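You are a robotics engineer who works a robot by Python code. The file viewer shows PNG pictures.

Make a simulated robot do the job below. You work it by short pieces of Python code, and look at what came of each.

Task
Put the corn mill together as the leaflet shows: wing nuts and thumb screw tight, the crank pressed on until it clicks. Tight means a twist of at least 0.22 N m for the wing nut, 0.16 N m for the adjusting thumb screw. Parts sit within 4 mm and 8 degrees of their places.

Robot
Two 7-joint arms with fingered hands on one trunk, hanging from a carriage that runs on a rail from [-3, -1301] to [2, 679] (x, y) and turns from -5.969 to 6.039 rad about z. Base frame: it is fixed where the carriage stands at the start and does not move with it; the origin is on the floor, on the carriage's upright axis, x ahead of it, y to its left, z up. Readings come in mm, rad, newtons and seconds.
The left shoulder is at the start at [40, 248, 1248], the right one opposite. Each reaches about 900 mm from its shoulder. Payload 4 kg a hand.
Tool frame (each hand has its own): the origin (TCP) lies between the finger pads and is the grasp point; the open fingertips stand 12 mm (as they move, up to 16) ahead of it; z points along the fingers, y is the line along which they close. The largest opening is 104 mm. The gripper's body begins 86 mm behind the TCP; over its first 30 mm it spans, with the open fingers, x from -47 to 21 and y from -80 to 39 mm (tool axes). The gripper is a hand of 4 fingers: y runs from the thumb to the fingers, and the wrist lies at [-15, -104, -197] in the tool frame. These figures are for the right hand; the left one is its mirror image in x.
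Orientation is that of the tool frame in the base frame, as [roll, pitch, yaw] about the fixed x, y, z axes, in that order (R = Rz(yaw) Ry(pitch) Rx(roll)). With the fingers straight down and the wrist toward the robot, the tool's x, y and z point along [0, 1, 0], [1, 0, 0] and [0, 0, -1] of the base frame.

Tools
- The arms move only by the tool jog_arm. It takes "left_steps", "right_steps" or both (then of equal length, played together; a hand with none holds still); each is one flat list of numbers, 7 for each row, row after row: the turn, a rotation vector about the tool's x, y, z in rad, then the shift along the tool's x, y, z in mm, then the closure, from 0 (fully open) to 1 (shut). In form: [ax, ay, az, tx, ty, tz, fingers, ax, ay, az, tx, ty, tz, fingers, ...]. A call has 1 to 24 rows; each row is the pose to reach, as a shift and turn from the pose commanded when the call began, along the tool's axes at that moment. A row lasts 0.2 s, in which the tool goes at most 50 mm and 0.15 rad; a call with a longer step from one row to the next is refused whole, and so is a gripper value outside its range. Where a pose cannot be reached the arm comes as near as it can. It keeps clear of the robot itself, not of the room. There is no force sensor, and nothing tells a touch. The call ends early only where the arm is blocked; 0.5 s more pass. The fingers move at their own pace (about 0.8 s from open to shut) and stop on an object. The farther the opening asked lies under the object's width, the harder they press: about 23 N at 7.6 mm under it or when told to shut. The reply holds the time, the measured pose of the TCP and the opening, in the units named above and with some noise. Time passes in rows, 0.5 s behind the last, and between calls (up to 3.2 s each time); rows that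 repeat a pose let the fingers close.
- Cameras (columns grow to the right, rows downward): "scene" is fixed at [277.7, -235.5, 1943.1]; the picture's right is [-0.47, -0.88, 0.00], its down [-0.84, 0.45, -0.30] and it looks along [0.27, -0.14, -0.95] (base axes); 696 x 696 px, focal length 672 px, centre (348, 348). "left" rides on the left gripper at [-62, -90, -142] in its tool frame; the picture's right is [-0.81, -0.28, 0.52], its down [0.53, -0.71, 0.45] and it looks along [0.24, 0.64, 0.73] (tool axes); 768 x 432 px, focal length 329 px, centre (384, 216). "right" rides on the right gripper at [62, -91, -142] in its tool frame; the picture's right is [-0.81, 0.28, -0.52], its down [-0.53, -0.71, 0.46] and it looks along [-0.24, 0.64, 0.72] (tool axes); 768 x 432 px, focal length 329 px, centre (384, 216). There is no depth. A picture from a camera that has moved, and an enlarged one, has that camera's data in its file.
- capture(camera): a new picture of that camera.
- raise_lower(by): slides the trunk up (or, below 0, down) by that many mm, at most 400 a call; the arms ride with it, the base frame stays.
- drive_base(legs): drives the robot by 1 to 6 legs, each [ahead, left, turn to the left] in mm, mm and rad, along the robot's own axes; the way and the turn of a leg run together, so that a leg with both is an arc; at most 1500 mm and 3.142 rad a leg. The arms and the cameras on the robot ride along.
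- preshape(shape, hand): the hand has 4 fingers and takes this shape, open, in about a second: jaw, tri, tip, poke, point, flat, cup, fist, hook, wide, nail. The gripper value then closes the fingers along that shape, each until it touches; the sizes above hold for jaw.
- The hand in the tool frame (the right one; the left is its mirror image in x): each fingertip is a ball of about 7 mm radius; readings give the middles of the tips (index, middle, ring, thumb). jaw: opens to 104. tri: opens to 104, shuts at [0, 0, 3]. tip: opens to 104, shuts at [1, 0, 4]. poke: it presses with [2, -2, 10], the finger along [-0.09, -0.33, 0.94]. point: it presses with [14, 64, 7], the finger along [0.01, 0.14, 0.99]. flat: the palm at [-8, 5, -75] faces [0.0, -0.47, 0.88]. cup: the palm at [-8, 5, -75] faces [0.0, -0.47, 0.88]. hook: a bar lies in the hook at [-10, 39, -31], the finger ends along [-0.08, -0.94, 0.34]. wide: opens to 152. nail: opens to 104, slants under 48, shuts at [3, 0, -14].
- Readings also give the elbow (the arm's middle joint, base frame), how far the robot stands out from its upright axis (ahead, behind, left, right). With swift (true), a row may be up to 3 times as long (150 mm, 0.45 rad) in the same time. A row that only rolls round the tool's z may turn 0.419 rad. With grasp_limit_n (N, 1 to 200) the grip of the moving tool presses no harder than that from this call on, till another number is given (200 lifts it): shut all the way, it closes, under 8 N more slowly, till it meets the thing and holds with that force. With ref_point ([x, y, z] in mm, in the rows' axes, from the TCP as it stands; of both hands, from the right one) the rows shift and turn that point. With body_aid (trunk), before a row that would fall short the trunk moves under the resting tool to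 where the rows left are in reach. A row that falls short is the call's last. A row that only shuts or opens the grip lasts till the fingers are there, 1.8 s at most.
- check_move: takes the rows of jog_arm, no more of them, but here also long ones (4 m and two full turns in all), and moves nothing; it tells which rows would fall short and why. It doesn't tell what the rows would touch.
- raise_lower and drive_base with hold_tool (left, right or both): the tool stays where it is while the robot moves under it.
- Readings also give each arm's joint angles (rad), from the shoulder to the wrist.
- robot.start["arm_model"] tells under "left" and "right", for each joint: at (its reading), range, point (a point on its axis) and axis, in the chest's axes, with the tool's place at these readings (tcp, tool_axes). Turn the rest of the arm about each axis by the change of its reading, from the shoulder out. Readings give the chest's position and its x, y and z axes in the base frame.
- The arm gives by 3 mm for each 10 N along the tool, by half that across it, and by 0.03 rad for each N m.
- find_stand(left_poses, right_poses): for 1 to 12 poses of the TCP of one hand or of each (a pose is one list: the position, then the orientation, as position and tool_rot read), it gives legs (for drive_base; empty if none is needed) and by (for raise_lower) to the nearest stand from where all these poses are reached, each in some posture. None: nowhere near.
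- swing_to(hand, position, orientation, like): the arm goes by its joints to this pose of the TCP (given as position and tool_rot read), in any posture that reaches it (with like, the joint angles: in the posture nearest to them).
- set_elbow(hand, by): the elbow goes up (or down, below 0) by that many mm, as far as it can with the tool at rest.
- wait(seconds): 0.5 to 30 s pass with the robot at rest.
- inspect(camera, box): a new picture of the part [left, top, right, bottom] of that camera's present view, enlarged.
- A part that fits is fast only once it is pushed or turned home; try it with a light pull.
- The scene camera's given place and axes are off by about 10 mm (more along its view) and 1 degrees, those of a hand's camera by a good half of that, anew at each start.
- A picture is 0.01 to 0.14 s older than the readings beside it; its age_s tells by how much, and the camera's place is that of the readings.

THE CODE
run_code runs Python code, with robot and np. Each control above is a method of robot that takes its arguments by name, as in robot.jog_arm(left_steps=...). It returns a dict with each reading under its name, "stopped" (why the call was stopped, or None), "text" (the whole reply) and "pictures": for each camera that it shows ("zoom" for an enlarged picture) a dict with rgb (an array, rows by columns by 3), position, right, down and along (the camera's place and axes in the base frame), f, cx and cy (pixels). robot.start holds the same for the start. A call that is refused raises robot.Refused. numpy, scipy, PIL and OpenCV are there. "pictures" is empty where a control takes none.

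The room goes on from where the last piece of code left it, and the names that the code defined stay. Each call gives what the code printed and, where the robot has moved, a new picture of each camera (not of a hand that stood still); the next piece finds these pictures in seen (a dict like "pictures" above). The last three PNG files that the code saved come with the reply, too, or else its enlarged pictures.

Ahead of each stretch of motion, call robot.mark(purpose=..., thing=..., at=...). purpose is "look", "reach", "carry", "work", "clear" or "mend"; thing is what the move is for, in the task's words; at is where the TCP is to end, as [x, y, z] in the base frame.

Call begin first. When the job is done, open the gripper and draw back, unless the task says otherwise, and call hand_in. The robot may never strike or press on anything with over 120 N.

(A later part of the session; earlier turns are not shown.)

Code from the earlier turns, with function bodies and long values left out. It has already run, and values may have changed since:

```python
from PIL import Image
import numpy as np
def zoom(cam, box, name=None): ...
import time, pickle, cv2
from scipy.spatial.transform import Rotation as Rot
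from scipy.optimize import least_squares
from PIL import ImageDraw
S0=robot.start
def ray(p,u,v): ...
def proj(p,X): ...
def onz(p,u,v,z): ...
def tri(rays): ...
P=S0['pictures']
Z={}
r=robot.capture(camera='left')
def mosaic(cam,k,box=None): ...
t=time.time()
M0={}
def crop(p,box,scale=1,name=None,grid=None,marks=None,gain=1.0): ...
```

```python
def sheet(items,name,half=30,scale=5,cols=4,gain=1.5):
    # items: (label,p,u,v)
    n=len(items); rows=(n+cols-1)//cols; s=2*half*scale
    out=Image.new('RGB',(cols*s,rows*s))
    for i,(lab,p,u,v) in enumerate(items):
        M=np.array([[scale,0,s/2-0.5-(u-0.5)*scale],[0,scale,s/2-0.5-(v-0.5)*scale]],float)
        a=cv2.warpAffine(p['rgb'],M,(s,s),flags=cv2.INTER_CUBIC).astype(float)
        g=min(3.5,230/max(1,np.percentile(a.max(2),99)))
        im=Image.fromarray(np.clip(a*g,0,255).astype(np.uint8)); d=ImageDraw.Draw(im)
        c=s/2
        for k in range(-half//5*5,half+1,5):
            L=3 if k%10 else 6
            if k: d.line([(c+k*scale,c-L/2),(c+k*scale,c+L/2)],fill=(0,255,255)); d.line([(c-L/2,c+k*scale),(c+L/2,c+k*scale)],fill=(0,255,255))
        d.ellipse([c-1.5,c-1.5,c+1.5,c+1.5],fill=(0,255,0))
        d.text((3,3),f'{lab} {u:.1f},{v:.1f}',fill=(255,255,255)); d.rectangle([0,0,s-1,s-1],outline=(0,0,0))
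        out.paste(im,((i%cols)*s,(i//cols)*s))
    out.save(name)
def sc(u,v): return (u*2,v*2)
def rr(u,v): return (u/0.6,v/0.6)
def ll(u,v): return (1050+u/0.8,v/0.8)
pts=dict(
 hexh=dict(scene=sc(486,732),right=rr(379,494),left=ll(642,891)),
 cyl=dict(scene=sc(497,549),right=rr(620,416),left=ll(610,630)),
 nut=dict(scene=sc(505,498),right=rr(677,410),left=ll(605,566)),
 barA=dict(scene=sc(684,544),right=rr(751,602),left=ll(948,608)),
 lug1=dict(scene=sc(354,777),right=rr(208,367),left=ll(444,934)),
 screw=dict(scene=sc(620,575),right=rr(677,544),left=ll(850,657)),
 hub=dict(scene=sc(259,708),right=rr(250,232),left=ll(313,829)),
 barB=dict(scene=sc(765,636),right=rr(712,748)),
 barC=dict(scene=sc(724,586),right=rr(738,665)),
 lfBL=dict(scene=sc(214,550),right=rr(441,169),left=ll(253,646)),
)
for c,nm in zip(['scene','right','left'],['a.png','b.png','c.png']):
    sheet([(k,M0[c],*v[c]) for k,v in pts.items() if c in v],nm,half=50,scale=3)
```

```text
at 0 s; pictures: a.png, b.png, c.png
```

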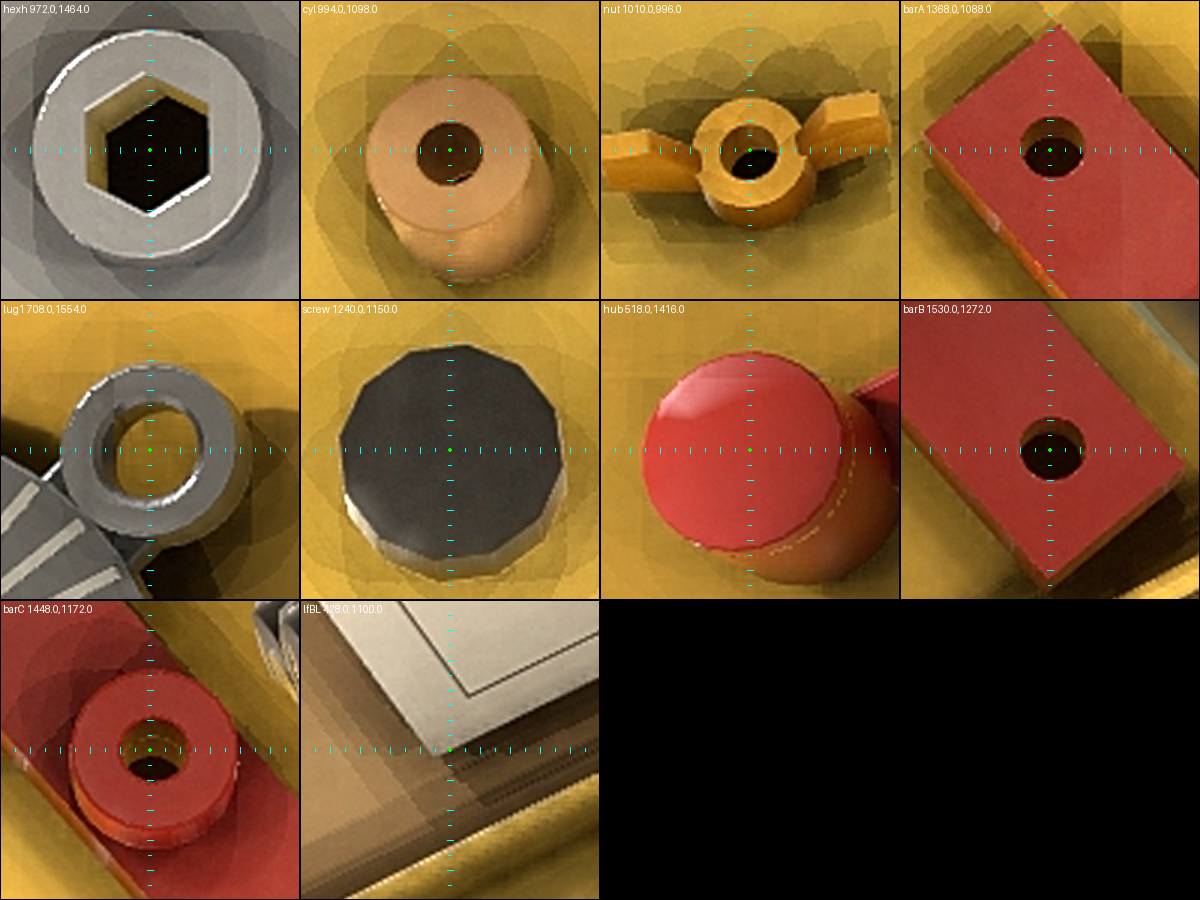

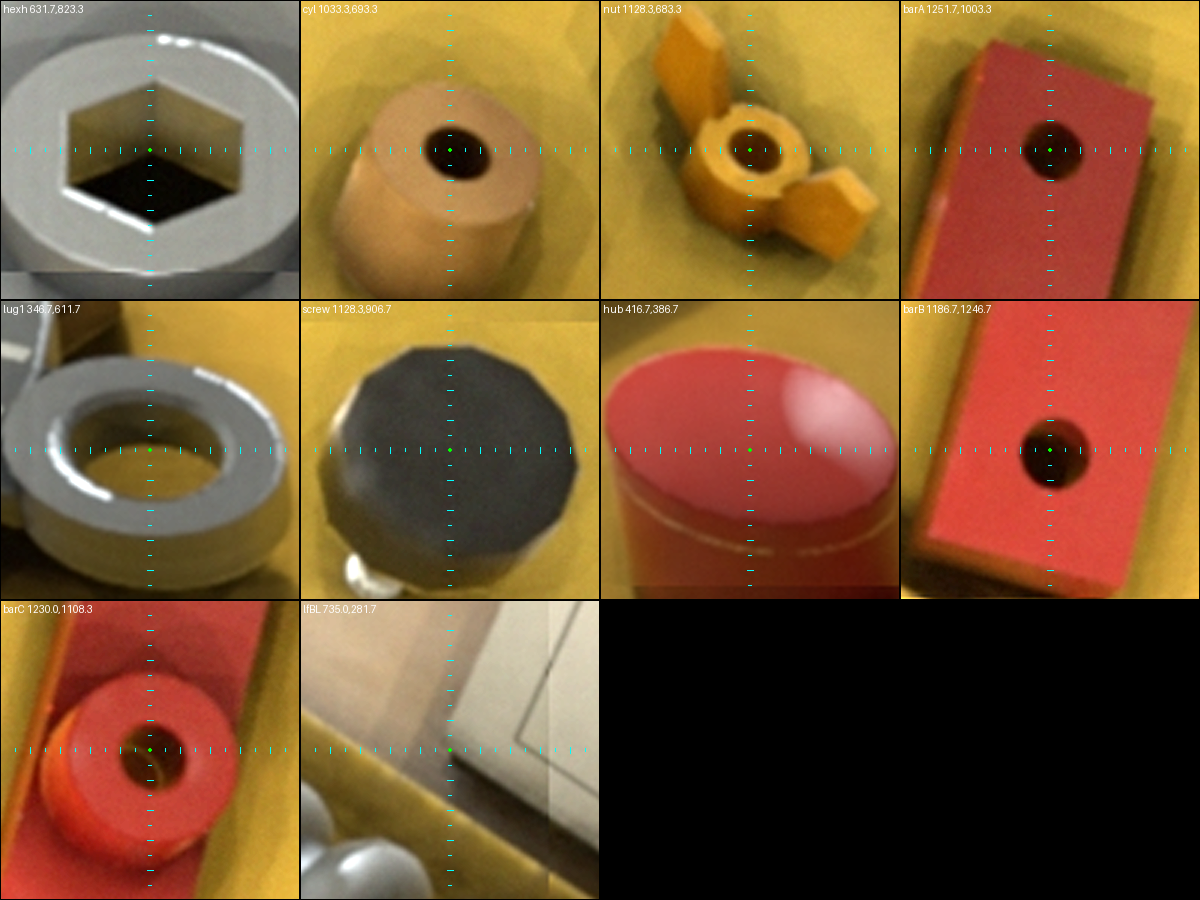

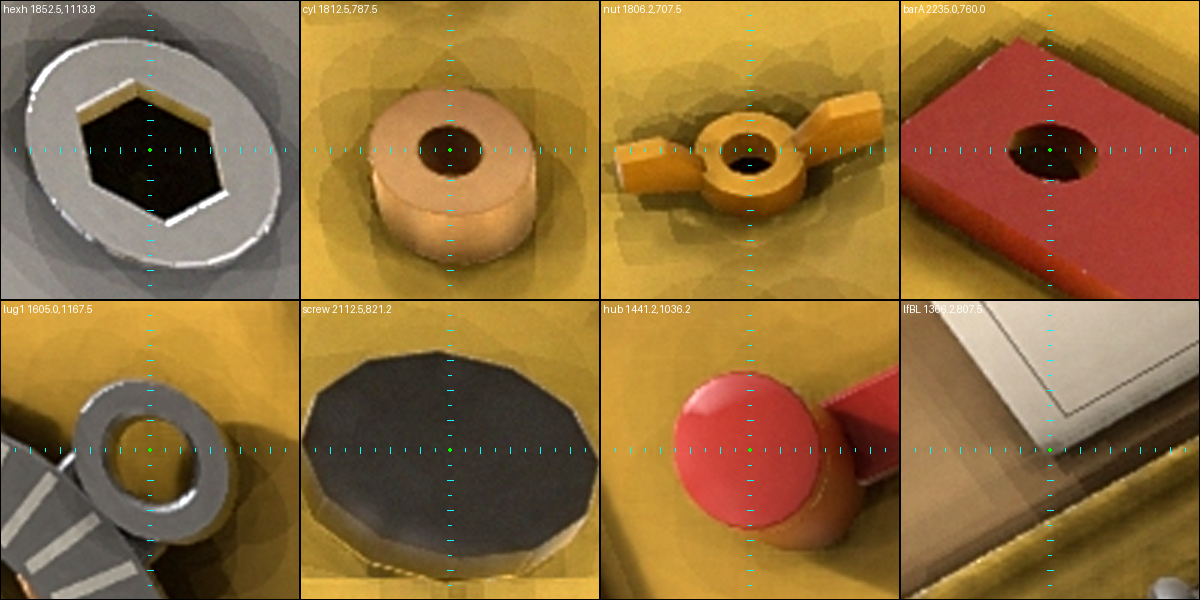

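```python
off=dict(
 scene=dict(hexh=(-.8,-2),cyl=(-.3,1.3),nut=(-1,1),barA=(1,-1),lug1=(-.7,.3),screw=(.2,.7),hub=(-2.7,.2),barB=(.8,-.5),barC=(1.3,-.3),lfBL=(6.3,-18)),
 right=dict(hexh=(1.7,1.3),cyl=(2.7,1.3),nut=(1.7,0),barA=(1,.3),lug1=(-2,-1.2),screw=(3.3,.2),hub=(.2,-5.2),barB=(1.7,1),barC=(1,2.3),lfBL=(22.7,-3.3)),
 left=dict(hexh=(.4,.7),cyl=(.3,.3),nut=(-.7,1),barA=(1,1),lug1=(0,3.3),screw=(-.2,1),hub=(-1,0),lfBL=(5.3,-11.3)))
VIEWS={'s0':M0['scene'],'r0':M0['right'],'l0':M0['left']}
OBS=[]  # (point, view, u, v, sigma_px)
for k,v in pts.items():
    for c in v:
        OBS.append((k,c[0]+'0',v[c][0]+off[c][k][0],v[c][1]+off[c][k][1],0.7))
# leaflet matches through SIFT -> homography -> correlation
def gray(p): 
    g=cv2.cvtColor(p['rgb'],cv2.COLOR_RGB2GRAY); return g
sift=cv2.SIFT_create(6000)
def sifth(pa,pb,maska=None):
    cl=cv2.createCLAHE(3,(8,8))
    ka,da=sift.detectAndCompute(cl.apply(gray(pa)),maska); kb,db=sift.detectAndCompute(cl.apply(gray(pb)),None)
    m=cv2.BFMatcher().knnMatch(da,db,k=2); m=[a for a,b in m if a.distance<0.8*b.distance]
    A=np.float32([ka[a.queryIdx].pt for a in m]);B=np.float32([kb[a.trainIdx].pt for a in m])
    H,inl=cv2.findHomography(A,B,cv2.RANSAC,3); return H,int(inl.sum())
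LFmask=np.zeros(M0['scene']['rgb'].shape[:2],np.uint8)
cv2.fillPoly(LFmask,[np.int32([[40,545],[1040,100],[1245,680],[1130,700],[1060,810],[440,1080]])],255)
g0=gray(M0['scene'])
LFpts=cv2.goodFeaturesToTrack(g0,45,0.05,70,mask=LFmask,blockSize=15).reshape(-1,2)
def lfmatch(p,H,hw=30,sr=8):
    # H: scene mosaic (opencv px) -> p
    gb=gray(p); W=cv2.warpPerspective(gb,H,g0.shape[::-1],flags=cv2.WARP_INVERSE_MAP|cv2.INTER_CUBIC)
    out={}
    for i,(x,y) in enumerate(LFpts.astype(int)):
        if x-hw-sr<0: continue
        T=cv2.GaussianBlur(g0,(0,0),1.2)[y-hw:y+hw+1,x-hw:x+hw+1]; Sx=W[y-hw-sr:y+hw+sr+1,x-hw-sr:x+hw+sr+1]
        if Sx.min()==0: continue
        R=cv2.matchTemplate(Sx,T,cv2.TM_CCOEFF_NORMED); _,mx,_,(a,b)=cv2.minMaxLoc(R)
        if mx<0.85 or a in(0,2*sr) or b in (0,2*sr): continue
        dx=(R[b,a-1]-R[b,a+1])/(2*(R[b,a-1]-2*R[b,a]+R[b,a+1])); dy=(R[b-1,a]-R[b+1,a])/(2*(R[b-1,a]-2*R[b,a]+R[b+1,a]))
        q=H@np.array([x+a-sr+dx,y+b-sr+dy,1]); out[i]=q[:2]/q[2]+0.5
    return out
for i,(x,y) in enumerate(LFpts.astype(int)): OBS.append((f'L{i}','s0',x+.5,y+.5,0.5))
for vn in ['l0','r0']:
    H,n=sifth(M0['scene'],VIEWS[vn],LFmask); o=lfmatch(VIEWS[vn],H); print(vn,n,len(o))
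    for i,q in o.items(): OBS.append((f'L{i}',vn,q[0],q[1],0.5))
```

```text
l0 530 45
r0 306 22
at 0 s; pictures: none, as the robot has not moved
```

```python
M0['scene2']=mosaic('scene',3)
q=M0['scene2']
crop(q,[0,0,2088,2088],0.5,'a.png',200,gain=1.4)
sheet([('F1',M0['scene'],*sc(557,913)),('F2',M0['scene'],*sc(764,799)),('F3',M0['scene'],*sc(883,1016)),('F4',M0['scene'],*sc(341,1029)),
 ('r1',M0['right'],*rr(252,828)),('r2',M0['right'],*rr(500,934)),('l1',M0['left'],*ll(925,966))],'b.png',half=50,scale=3)
```

```text
at 0 s; pictures: a.png, b.png
```

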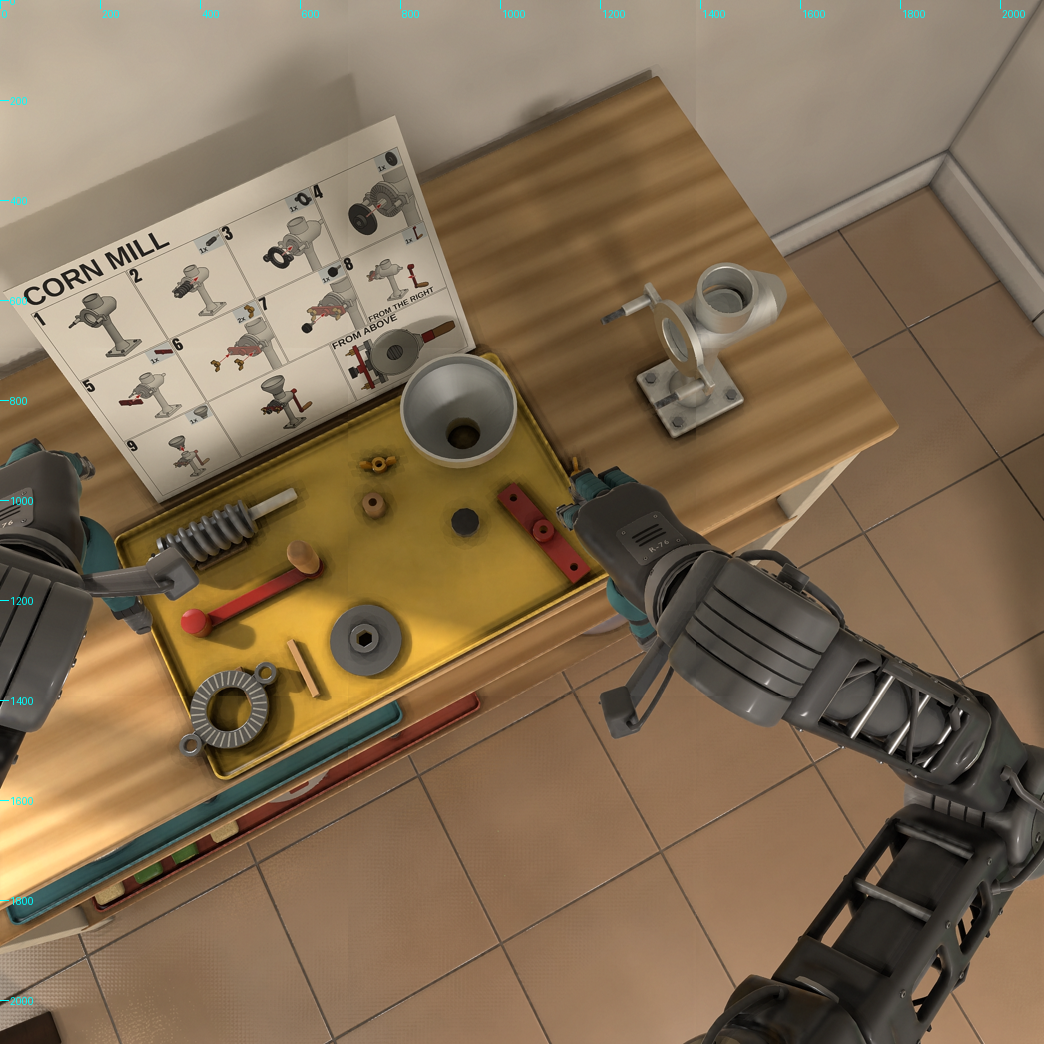

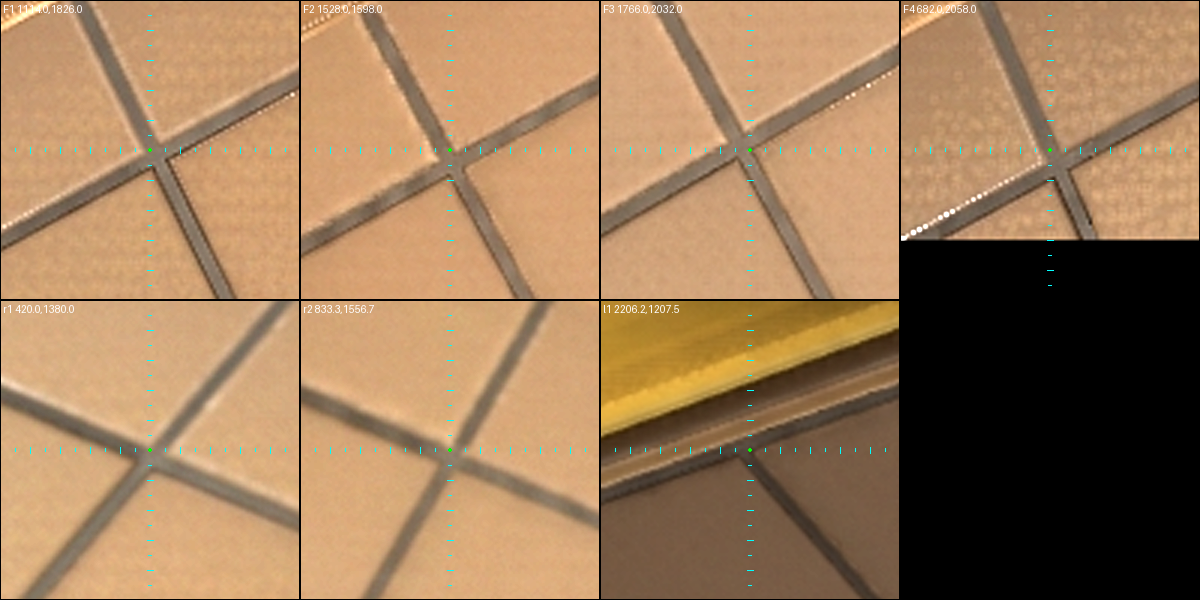

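```python
VIEWS['s1']=M0['scene2']
for nm,(u,v) in dict(F1=(1114+2.3,1826+1.3),F2=(1528+.3,1598+3.7),F3=(1766-2.3,2032-.3),F4=(682+1.3,2058+5.7)).items(): print(nm,onz(M0['scene'],u,v,0))
print(onz(M0['right'],420+1,1380+2.3,0),onz(M0['right'],833.3+1,1556.7+2,0),onz(M0['left'],2206.2-2,1207.5+1,0))
for u,v in [(500,944),(331,1040),(86,958),(908,328),(1003,457),(863,533)]: print(onz(q,2*u,2*v,0))
```

```text
F1 [ 471.248 -119.364    0.   ]
F2 [ 473.161 -451.027    0.   ]
F3 [ 139.552 -451.267    0.   ]
F4 [469.753 211.914   0.   ]
[439.889 -70.181   0.   ] [ 440.922 -402.424    0.   ] [ 424.745 -414.735    0.   ]
[ 140.326 -117.766    0.   ]
[141.747 213.42    0.   ]
[466.451 542.53    0.   ]
[  814.188 -1463.152     0.   ]
[  475.866 -1466.005     0.   ]
[  475.096 -1119.311     0.   ]
at 0 s; pictures: none, as the robot has not moved
```

```python
def floorcross(p,u,v):
    X=onz(p,u,v,0); n=60
    xs=np.arange(-n,n+1)*1.0
    G=np.stack(np.meshgrid(xs,xs,indexing='ij'),-1).reshape(-1,2)
    uv=proj(p,np.c_[G+X[:2],np.zeros(len(G))]).reshape(2*n+1,2*n+1,2).astype(np.float32)-0.5
    I=cv2.remap(p['rgb'][...,0].astype(np.float32),uv[...,0],uv[...,1],cv2.INTER_LINEAR)
    res=[]
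    for ax in (1,0):
        A=I[:,35:86].mean(1) if ax==1 else I[35:86].mean(0)
        A=A[45:76]; w=np.clip(np.median(A)-A-0.25*(np.median(A)-A.min()),0,None); res.append((w*xs[45:76]).sum()/w.sum())
    return proj(p,[X[0]+res[0],X[1]+res[1],0])[0]
FL=[]
for (i,j),(u,v) in {(0,1):(256,868),(0,0):(418,772),(0,-1):(573,686),(-1,-1):(662,851),(-1,0):(500,944),(0,2):(86,958),(1,-4):(908,328),(0,-4):(1003,457),(0,-3):(863,533)}.items():
    w=floorcross(q,2*u,2*v); FL.append((i,j,'s1',w[0],w[1])); print(i,j,w-[2*u,2*v])
FL+= [(0,0,'r0',421,1382.3),(0,-1,'r0',834.3,1558.7),(0,-1,'l0',2204.2,1208.5)]
CORR={c:np.zeros(6) for c in ['scene','left','right']}
def fix(p,corr=None,extra=None):
    c=(corr or CORR)[p['cam']]
    if extra is not None: c=c+extra
    R=np.c_[p['right'],p['down'],p['along']]
    U,_,Vt=np.linalg.svd(R); R=U@Vt
    R2=R@Rot.from_rotvec(c[:3]).as_matrix()
    q=dict(p); q['position']=p['position']+R@c[3:]; q['right'],q['down'],q['along']=R2.T
    return q
PTS={}
SAMEZ=[('barA','barB')]
def BA(vs_rot=0.0012,vs_pos=0.7,verbose=True):
    global CORR,VX,GRID
    names=sorted({o[0] for o in OBS if sum(1 for a in OBS if a[0]==o[0])>=2})
    obs=[o for o in OBS if o[0] in names]
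    idx={n:i for i,n in enumerate(names)}
    hv=[v for v in VIEWS if VIEWS[v]['cam']!='scene']
    X0=np.array([PTS[n] if n in PTS else tri([ray(fix(VIEWS[o[1]]),o[2],o[3]) for o in obs if o[0]==n])[0] for n in names])
    cams=['scene','left','right']
    x0=np.r_[np.concatenate([CORR[c] for c in cams]),440,-70,333,0,np.zeros(6*len(hv)),X0.ravel()]
    byv={v:[o for o in obs if o[1]==v] for v in VIEWS}
    arr={v:(np.array([idx[o[0]] for o in l],int),np.array([o[2:4] for o in l]).reshape(-1,2),np.array([o[4] for o in l])) for v,l in byv.items()}
    def unpack(x):
        corr={c:x[6*i:6*i+6] for i,c in enumerate(cams)}; g=x[18:22]
        ex={v:x[22+6*i:28+6*i] for i,v in enumerate(hv)}; X=x[22+6*len(hv):].reshape(-1,3)
        return corr,g,ex,X
    def f(x,detail=False):
        corr,g,ex,X=unpack(x); r=[]; det={}
        F={v:fix({k:VIEWS[v][k] for k in ('position','right','down','along','f','cx','cy','cam')},corr,ex.get(v)) for v in VIEWS}
        for v,(ii,uv,s) in arr.items():
            if len(ii):
                e=(proj(F[v],X[ii])-uv); det[v]=e; r.append((e/s[:,None]).ravel())
        c,s=np.cos(g[3]),np.sin(g[3]); fe=[]
        for i,j,v,u,w in FL:
            e=proj(F[v],[g[0]+g[2]*(c*i-s*j),g[1]+g[2]*(s*i+c*j),0])[0]-[u,w]; fe.append(e); r.append(e/0.8)
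        det['floor']=np.array(fe)
        r.append(corr['scene']/np.array([.015,.015,.015,10,10,15]))
        for c in cams[1:]: r.append(corr[c]/np.array([.008,.008,.008,5,5,7]))
        for v in hv: r.append(ex[v]/np.array([vs_rot]*3+[vs_pos]*3))
        for a,b in SAMEZ: r.append([(X[idx[a],2]-X[idx[b],2])/0.3])
        return det if detail else np.concatenate(r)
    s=least_squares(f,x0,x_scale='jac',loss='soft_l1',f_scale=2)
    CORR,GRID,VX,X=unpack(s.x)
    for n in names: PTS[n]=X[idx[n]]
    if verbose:
        C=np.linalg.inv(s.jac.T@s.jac); sd=np.sqrt(np.diag(C))
        print('cost',s.cost,'grid',GRID)
        for i,c in enumerate(cams): print(c,np.degrees(CORR[c][:3]),CORR[c][3:],'sd',np.degrees(sd[6*i:6*i+3]),sd[6*i+3:6*i+6])
        d=f(s.x,True)
        print({v:round(float(np.sqrt((e**2).mean())),2) for v,e in d.items()})
        for n in names:
            if n[0]!='L': print(n,PTS[n],sd[22+6*len(hv)+3*idx[n]:][:3])
    return s
s=BA()
```

```text
0 1 [ 1.552 -7.912]
0 0 [1.14  7.552]
0 -1 [ 0.623 10.341]
-1 -1 [-1.887  1.36 ]
-1 0 [ 2.585 -0.589]
0 2 [ 2.789 -3.471]
1 -4 [-0.201  1.317]
0 -4 [-5.892  2.721]
0 -3 [ 1.792 -0.117]
cost 6.137516087707597 grid [437.369 -75.462 332.137  -0.003]
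scene [-1.411 -0.279  0.41 ] [-9.47   1.39  -5.879] sd [0.183 0.164 0.306] [3.885 3.925 6.136]
left [-0.06  -0.731 -0.217] [ 1.433 -1.396 -2.723] sd [0.241 0.227 0.246] [3.798 3.529 4.409]
right [-0.343  0.18   0.069] [-0.901  0.812  1.718] sd [0.264 0.192 0.246] [3.548 3.5   4.53 ]
{'s0': 0.08, 'r0': 0.09, 'l0': 0.07, 'floor': 0.18}
barA [ 597.326 -377.483  832.171] [4.723 3.851 3.666]
barB [ 491.761 -399.152  832.186] [4.677 3.737 3.677]
barC [ 544.565 -388.314  842.432] [4.746 3.792 4.131]
cyl [ 664.915 -231.429  847.518] [4.639 3.909 3.828]
hexh [ 529.977 -153.805  840.341] [4.567 3.697 3.799]
hub [634.278   3.088 851.895] [4.707 4.027 3.765]
lfBL [795.094 -19.728 830.118] [4.887 4.382 3.921]
lug1 [547.293 -41.455 840.56 ] [4.635 3.832 3.786]
nut [ 709.001 -258.123  833.468] [4.718 4.021 3.863]
screw [ 589.139 -312.361  864.418] [4.591 3.78  3.728]
at 0 s; pictures: none, as the robot has not moved
```

```python
def zc(cam,cu,cv,k=6):
    W,H=(696,696) if cam=='scene' else (768,432)
    w,h=W/k,H/k
    x0=int(round(min(max(cu-w/2,0),W-w))); y0=int(round(min(max(cv-h/2,0),H-h)))
    p=robot.inspect(camera=cam,box=[x0,y0,x0+int(w),y0+int(h)])['pictures']['zoom']; p['cam']=cam; return p
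m0=mosaic('scene',6,[350,120,582,352]); VIEWS['s2']=m0
crop(m0,[250,260,1100,1110],1.3,'a.png',50,gain=1.5)
crop(M0['left'],[1300,720,1700,1000],2.5,'b.png',50,gain=1.8)
crop(M0['right'],[480,200,1000,580],2,'c.png',50,gain=1.5)
```

```text
at 0 s; pictures: a.png, b.png, c.png
```

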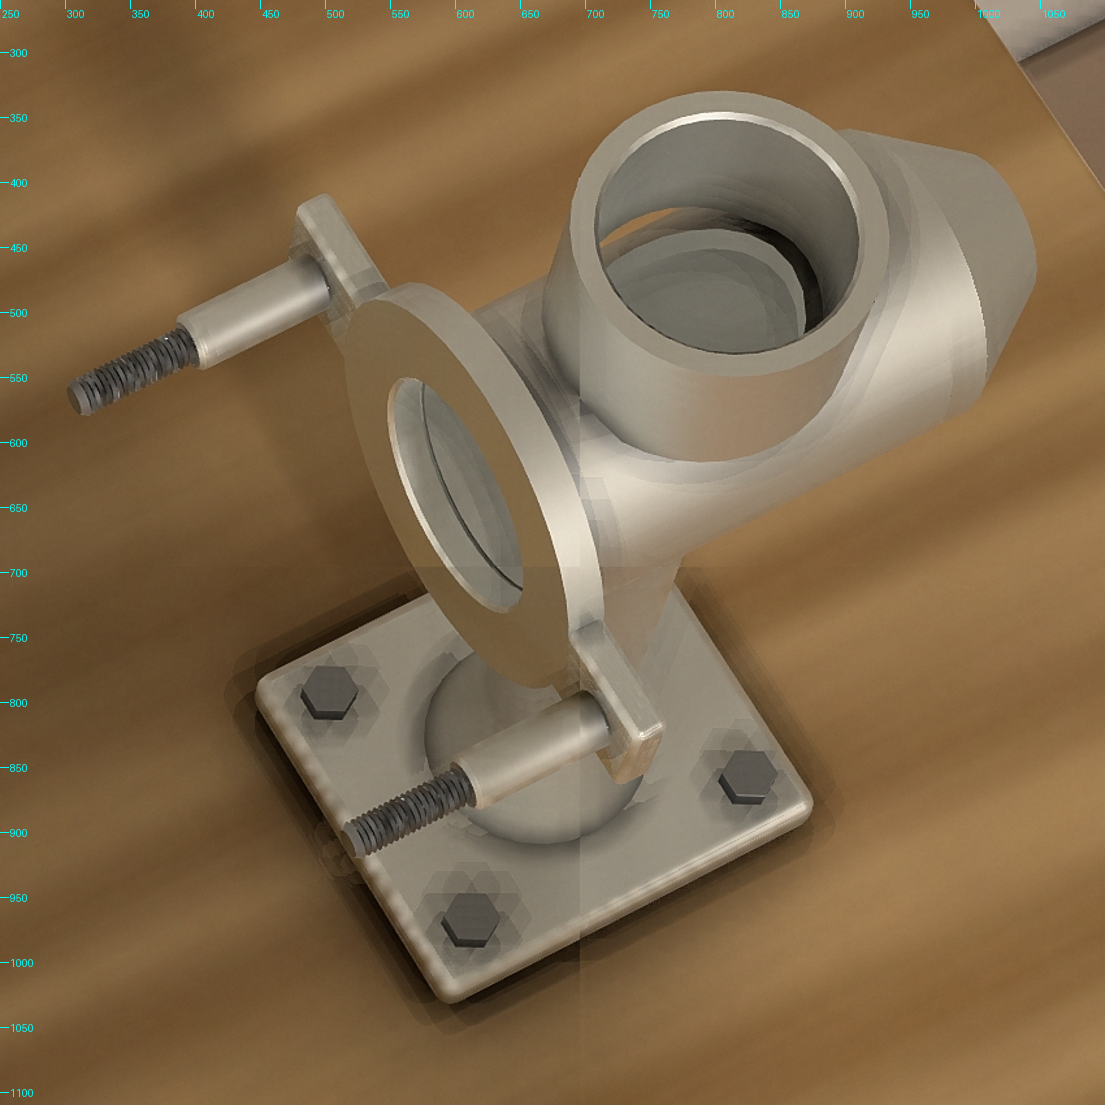

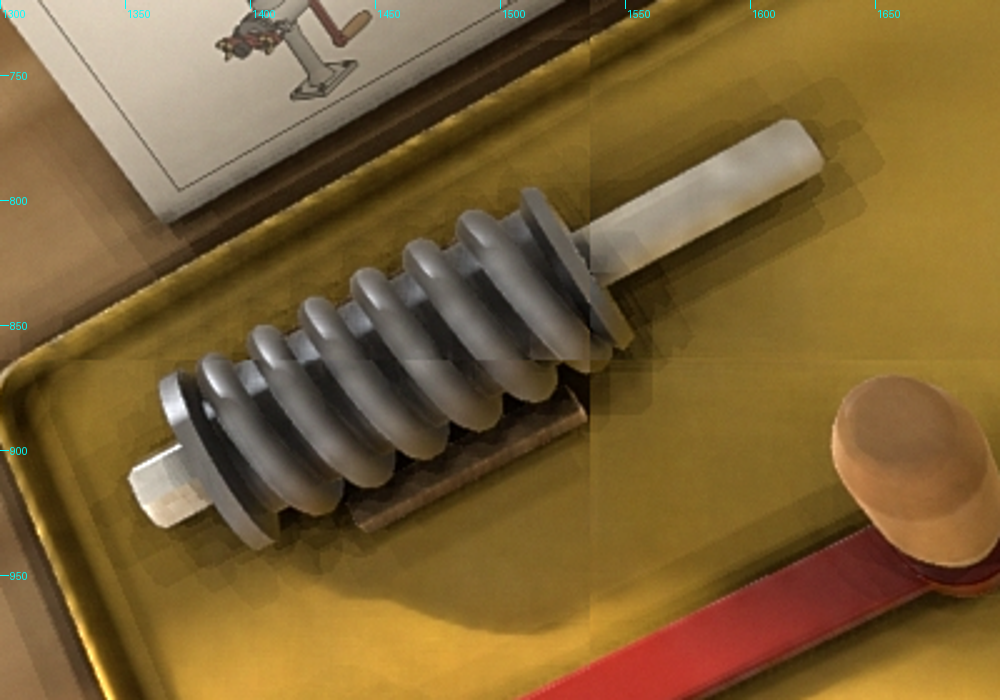

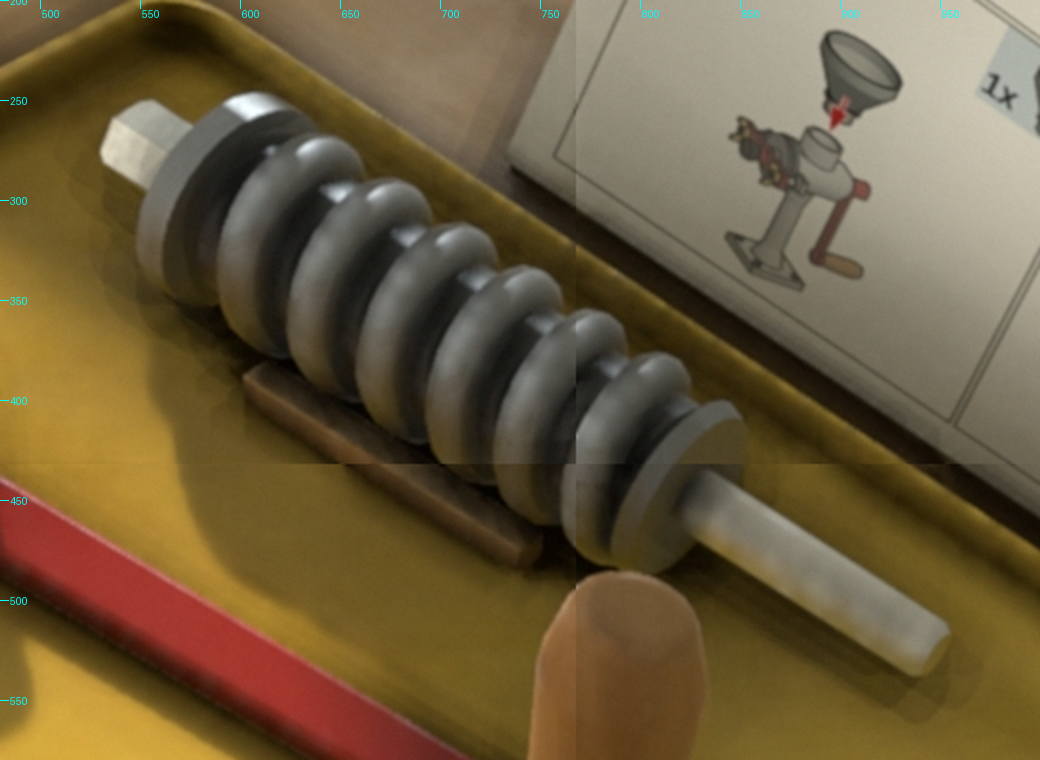

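```python
def V(n): return fix(VIEWS[n],None,VX.get(n))
def m(x,y): return 250+x/1.3,260+y/1.3
s2=V('s2')
print(np.linalg.norm(PTS['barA']-PTS['barB']))
for z in (1000,1020,1040,1060):
    a,b=onz(s2,*m(79,399),z),onz(s2,*m(352,840),z); print(z,a,b,np.linalg.norm(a-b),(a+b)/2,onz(s2,*m(455,494),z))
for z in (830,835,840):
    B=[onz(s2,*m(*w),z) for w in [(329,689),(470,916),(747,774)]]; print(z,B,(B[0]+B[2])/2)
l0,r0,s0=V('l0'),V('r0'),V('s0')
def L(x,y): return 1300+x/2.5,720+y/2.5
def Rr(x,y): return 480+x/2,200+y/2
print('tip',tri([ray(l0,*L(808,138)),ray(r0,*Rr(932,650))]))
print('back',tri([ray(l0,*L(145,498)),ray(r0,*Rr(130,134))]))
print('collar',tri([ray(l0,*L(583,266)),ray(r0,*Rr(690,492))]))
crop(M0['scene'],[380,1020,840,1320],2.2,'a.png',50,gain=1.6)
```

```text
107.76687188756014
1000 [ 673.805 -526.81  1000.   ] [ 566.069 -526.53  1000.   ] 107.73560939468422 [ 619.937 -526.67  1000.   ] [ 620.034 -581.982 1000.   ]
1020 [ 665.487 -520.459 1020.   ] [ 560.024 -520.185 1020.   ] 105.463395814565 [ 612.755 -520.322 1020.   ] [ 612.851 -574.467 1020.   ]
1040 [ 657.169 -514.108 1040.   ] [ 553.978 -513.84  1040.   ] 103.19118223444556 [ 605.574 -513.974 1040.   ] [ 605.667 -566.953 1040.   ]
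1060 [ 648.851 -507.757 1060.   ] [ 547.933 -507.495 1060.   ] 100.91896865432635 [ 598.392 -507.626 1060.   ] [ 598.483 -559.438 1060.   ]
830 [array([ 652.431, -594.886,  830.   ]), array([ 588.477, -594.628,  830.   ]), array([ 588.147, -668.546,  830.   ])] [ 620.289 -631.716  830.   ]
835 [array([ 650.764, -593.235,  835.   ]), array([ 587.095, -592.978,  835.   ]), array([ 586.767, -666.566,  835.   ])] [ 618.765 -629.9    835.   ]
840 [array([ 649.096, -591.584,  840.   ]), array([ 585.713, -591.329,  840.   ]), array([ 585.386, -664.586,  840.   ])] [ 617.241 -628.085  840.   ]
tip (array([ 718.641, -157.88 ,  846.549]), [np.float64(0.5919504369229607), np.float64(0.5919504369230255)])
back (array([717.969,  19.804, 846.268]), [np.float64(0.07782958738253941), np.float64(0.07782958738235464)])
collar (array([ 717.628, -100.578,  847.084]), [np.float64(0.5757000662366037), np.float64(0.575700066236827)])
at 0 s; pictures: a.png
```

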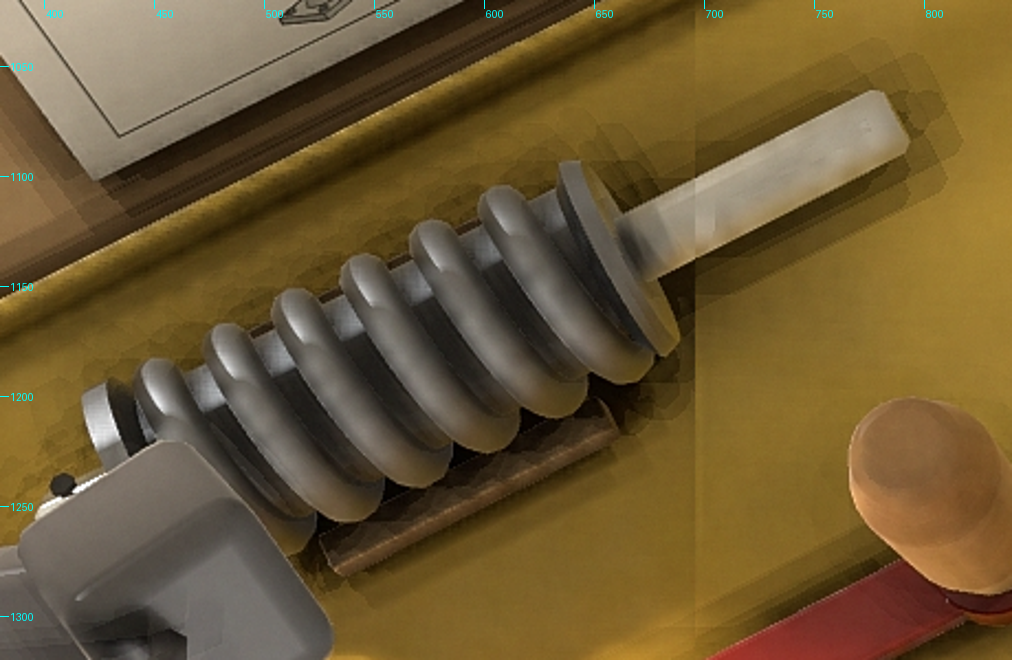

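```python
AM=S0['arm_model']
def rotm(ax,a):
    ax=np.asarray(ax,float); ax=ax/np.linalg.norm(ax); K=np.array([[0,-ax[2],ax[1]],[ax[2],0,-ax[0]],[-ax[1],ax[0],0]])
    return np.eye(3)+np.sin(a)*K+(1-np.cos(a))*K@K
def Rz(a): return rotm([0,0,1],a)
def Rx(a): return rotm([1,0,0],a)
def Ry(a): return rotm([0,1,0],a)
def fk(hand,q,base=(0,0,1247.5)):
    a=AM[hand]; R=Rz(base[1]); t=np.array([0,base[0],base[2]],float); ps=[];axs=[]
    for i in range(7):
        p=np.array(a['point'][i]); ax=np.array(a['axis'][i]); ps.append(R@p+t); axs.append(R@ax)
        Ri=rotm(ax,q[i]-a['at'][i]); t=R@(p-Ri@p)+t; R=R@Ri
    T=np.array(a['tool_axes']).T
    return R@np.array(a['tcp'])+t,R@T,np.array(ps),np.array(axs)
def ik(hand,pos,R,q0,base,it=60,mid=0.0):
    lo,hi=np.array(AM[hand]['range']).T; q=np.clip(np.array(q0,float),lo+.01,hi-.01)
    for k in range(it):
        p,Rc,ps,axs=fk(hand,q,base)
        e=np.r_[(pos-p)/300,Rot.from_matrix(R@Rc.T).as_rotvec()]
        J=np.r_[np.cross(axs,p-ps).T/300,axs.T]
        w=np.ones(7)
        for _ in range(3):
            Jw=J*w; Ji=Jw.T@np.linalg.inv(Jw@Jw.T+1e-3*np.eye(6)); dq=w*(Ji@e)
            if mid:
                z=(q-(lo+hi)/2)/((hi-lo)/2); g=-mid*z**5; dq=dq+w*((np.eye(7)-Ji@Jw)@(g*w))
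            bad=((q+dq<lo)|(q+dq>hi))&(w>0)
            if not bad.any(): break
            w[bad]=0
        n=np.abs(dq).max()
        if n>0.3: dq*=0.3/n
        q=np.clip(q+dq,lo,hi)
        if np.linalg.norm(e)<1e-3 and (not mid or n<2e-3): break
    p,Rc,ps,_=fk(hand,q,base)
    return q,np.linalg.norm(pos-p),np.linalg.norm(Rot.from_matrix(R@Rc.T).as_rotvec())
for h in AM:
    p,R,ps,axs=fk(h,S0[h+'_joint angles']); print(h,p,R,'\n',ps,np.linalg.norm(ps[3]-ps[1]),np.linalg.norm(ps[5]-ps[3]))
RD=np.array([[0,1,0],[1,0,0],[0,0,-1.]]).T
RM=np.array([[-1,0,0],[0,0,-1],[0,-1,0.]]).T   # tool x=-X, y=down, z=-Y
print(np.linalg.det(RD),np.linalg.det(RM))
lo,hi=np.array(AM['left']['range']).T
def margin(h,q):
    lo,hi=np.array(AM[h]['range']).T; return np.min(np.minimum(q-lo,hi-q))
for base in [(-400,0,1247),(-400,-0.4,1247),(-350,-0.7,1247),(-300,-0.7,1300),(-450,-0.4,1300)]:
    print('base',base)
    q=np.array(S0['left_joint angles'])
    q,e,er=ik('left',np.array([718,-25,846.]),RD,q,base,mid=.1); print(' aug',q,round(e,1))
    q,e,er=ik('left',np.array([620,-550,1000.]),RD,q,base,mid=.1); print(' augin',q,round(e,1))
    for a in np.linspace(0,1,8)[1:]:
        Ri=Rot.from_rotvec(a*Rot.from_matrix(RM@RD.T).as_rotvec()).as_matrix()@RD
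        q,e,er=ik('left',np.array([620,-550,1000.]),Ri,q,base,mid=.1)
    print(' mount',q,round(e,1),fk('left',q,base)[2][3])
    for sx in (566,620,674):
        out=[]
        for sg in (-1,1):
            qq=q.copy(); last=0
            for d in range(0,200,10):
                qq,e,er=ik('left',np.array([sx,-535,1000.]),RM@Rz(np.radians(sg*d)),qq,base,mid=.1,it=25)
                if e>2 or er>0.02: break
                last=sg*d
            out.append(last)
        print('  spin',sx,out)
```

```text
left [ 566.457  -57.267 1286.056] [[-0.001  1.    -0.002]
 [ 1.     0.001  0.001]
 [ 0.001 -0.002 -1.   ]] 
 [[  40.     176.5   1247.5  ]
 [  40.     248.3   1247.5  ]
 [ 136.895  241.24  1241.881]
 [ 362.772  203.196 1250.633]
 [ 415.074  126.162 1320.794]
 [ 462.281  -42.59  1483.438]
 [ 495.253  -42.539 1439.417]] 325.9234429990741 352.8613735938038
right [ 400.073 -365.698 1194.506] [[-0.002  1.    -0.   ]
 [ 1.     0.002  0.001]
 [ 0.001 -0.    -1.   ]] 
 [[  40.    -176.5   1247.5  ]
 [  40.    -248.3   1247.5  ]
 [  55.009 -336.467 1209.127]
 [ 114.037 -546.297 1138.244]
 [ 185.877 -508.978 1222.246]
 [ 295.757 -381.141 1391.717]
 [ 328.844 -381.026 1347.807]] 325.91503436008213 352.91256084637064
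1.0 1.0
base (-400, 0, 1247)
 aug [ 0.843  0.604 -0.725  0.985  0.783 -0.887  0.183] 0.0
 augin [ 1.284 -0.142 -1.3    1.072  0.581 -1.426  1.155] 0.0
 mount [ 0.998  0.108 -0.947  1.046  1.552 -1.108  2.135] 0.0 [ 323.1   -141.554 1085.823]
  spin 566 [-70, 180]
  spin 620 [-40, 150]
  spin 674 [-10, 130]
base (-400, -0.4, 1247)
 aug [ 0.467  1.403 -0.871  1.433  1.045 -0.592  0.674] 0.0
 augin [ 1.224  0.456 -1.255  1.583  0.617 -1.624  1.384] 0.0
 mount [ 0.801  0.763 -0.875  1.58   1.619 -0.913  2.394] 0.0 [ 392.738  -71.616 1086.517]
  spin 566 [-90, 190]
  spin 620 [-90, 190]
  spin 674 [-70, 180]
base (-350, -0.7, 1247)
 aug [ 0.405  1.834 -1.272  1.663  0.69  -0.297  1.5  ] 0.0
 augin [ 0.27   1.239 -0.535  2.148  0.477 -1.003  1.535] 114.5
 mount [ 0.687  1.175 -0.895  1.799  1.704 -0.64   2.546] 0.0 [ 460.307  -33.679 1145.508]
  spin 566 [-90, 190]
  spin 620 [-90, 190]
  spin 674 [-90, 190]
base (-300, -0.7, 1300)
 aug [ 0.052  1.68  -0.931  1.622  0.475 -0.397  1.716] 0.0
 augin [-0.544  1.847 -0.035  1.622  0.18   0.197  2.266] 295.4
 mount [-1.142  2.282  0.552  1.809  2.46  -0.02   2.339] 28.6 [ 506.269  -94.14  1369.313]
  spin 566 [0, 0]
  spin 620 [0, 0]
  spin 674 [0, 0]
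base (-450, -0.4, 1300)
 aug [ 0.432  1.333 -0.915  1.219  1.21  -0.442  0.451] 0.0
 augin [ 1.107  0.597 -1.26   1.689  0.561 -1.541  1.402] 0.0
 mount [ 0.596  0.791 -0.721  1.564  1.638 -0.932  2.221] 0.0 [ 360.965  -98.18  1112.212]
  spin 566 [-100, 190]
  spin 620 [-110, 190]
  spin 674 [-60, 170]
at 0 s; pictures: none, as the robot has not moved
```

```python
LP=np.array([v for k,v in PTS.items() if k[0]=='L']); c=LP.mean(0); n=np.linalg.svd(LP-c)[2][2]; print('leaflet',c,n,LP.min(0),LP.max(0))
def onplane(p,u,v,c,n):
    o,d=ray(p,u,v); return o+d*((c-o)@n)/(d@n)
for w in [(214,550),(4,269),(526,35),(635,345)]: print(onplane(s0,*sc(*w),c,n))
def circ(c,n,r,N=72):
    n=np.array(n,float);n/=np.linalg.norm(n); a=np.cross(n,[0.3,0.5,0.81]); a/=np.linalg.norm(a); b=np.cross(n,a)
    t=np.linspace(0,2*np.pi,N,endpoint=False); return np.array(c)+r*(np.outer(np.cos(t),a)+np.outer(np.sin(t),b))
def fitcirc(obs,c0,r0,n0=(0,0,1),freen=False,fixr=False):
    # obs: list of (view,u,v) edge points
    n0=np.array(n0,float); a=np.cross(n0,[0.3,0.5,0.81]); a/=np.linalg.norm(a); b=np.cross(n0,a)
    def f(x):
        n=n0+(x[4]*a+x[5]*b if freen else 0); n=n/np.linalg.norm(n); r=r0 if fixr else x[3]; out=[]
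        for p,u,v in obs:
            Q=proj(p,circ(x[:3],n,r,360)); i=np.argmin(((Q-[u,v])**2).sum(1)); t=Q[(i+1)%360]-Q[i-1]; t/=np.linalg.norm(t)
            d=np.array([u,v])-Q[i]; out.append(d[0]*t[1]-d[1]*t[0])
        return np.r_[out,1e-3*x[4:],1e-4*(x[3]-r0)]
    s=least_squares(f,np.r_[c0,r0,0,0],diff_step=None,loss='soft_l1'); x=s.x
    n=n0+(x[4]*a+x[5]*b if freen else 0)
    return x[:3],(r0 if fixr else x[3]),n/np.linalg.norm(n),np.sqrt((s.fun**2).mean())
obs=[(s0,*sc(*w)) for w in [(534,424),(611,352),(689,424),(611,496)]]+[(l0,*ll(*w)) for w in [(659,434),(813,336),(968,434),(813,530)]]+[(r0,*rr(*w)) for w in [(744,420),(820,362),(911,455),(850,515)]]
print('hopper',fitcirc(obs,[660,-380,920],58))
print('hopper foot',onz(s0,*sc(618,463),824))
print('table', [onz(fix(M0['scene2']),2*u,2*v,821) for u,v in [(657,75),(899,428),(0,948)]])
print('tray',[onz(s0,*sc(*w),832) for w in [(152,595),(296,921),(660,349)]])
print('nut2',tri([ray(r0,*rr(834,671)),ray(s0,*sc(768,519))]), onz(r0,*rr(834,671),830))
print('handle top',tri([ray(s0,*sc(401,617)),ray(l0,*ll(489,712)),ray(r0,*rr(476,300))]))
print('ring',tri([ray(s0,*sc(306,825)),ray(r0,*rr(83,331))]), onz(s0,*sc(254,873),838))
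print('neck',onplane(s2,*m(729,232),np.array([620,0,0]),np.array([1,0,0])), 'cone end',onplane(s2,*m(1020,240),np.array([620,0,0]),np.array([1,0,0])))
z1=zc('scene',130,365); Image.fromarray(z1['rgb']).save('a.png')
z1=zc('scene',380,345); Image.fromarray(z1['rgb']).save('b.png')
z1=zc('right',190,112); Image.fromarray(z1['rgb']).save('c.png')
```

```text
leaflet [ 878.92  -196.687  975.841] [ 0.866 -0.002 -0.5  ] [ 811.178 -419.247  858.588] [ 937.007  -22.868 1075.65 ]
[791.532 -12.906 823.835]
[ 941.662  -11.062 1083.821]
[ 939.999 -429.337 1082.463]
[ 789.884 -429.346  822.496]
hopper (array([ 689.509, -360.555,  928.301]), np.float64(63.31067684681086), array([0., 0., 1.]), np.float64(1.8295757914104445))
hopper foot [ 694.278 -362.169  824.   ]
table [array([1029.354, -827.007,  821.   ]), array([ 457.544, -824.566,  821.   ]), array([422.725, 322.97 , 821.   ])]
tray [array([775.716,  48.475, 832.   ]), array([465.805,  48.728, 832.   ]), array([ 771.175, -445.74 ,  832.   ])]
nut2 (array([ 581.006, -452.496,  835.588]), [np.float64(0.8404671717411316), np.float64(0.840467171741129)]) [ 583.81  -454.985  830.   ]
handle top (array([ 628.649, -138.44 ,  919.073]), [np.float64(2.8876011144202995), np.float64(2.5837336648157248), np.float64(0.4892125040879292)])
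ring (array([530.419,   8.93 , 840.112]), [np.float64(0.08694385659761712), np.float64(0.0869438565974192)]) [515.64   62.064 838.   ]
neck [ 620.   -632.07 1061.15] cone end [ 620.    -719.237  982.858]
at 0 s; pictures: a.png, b.png, c.png
```

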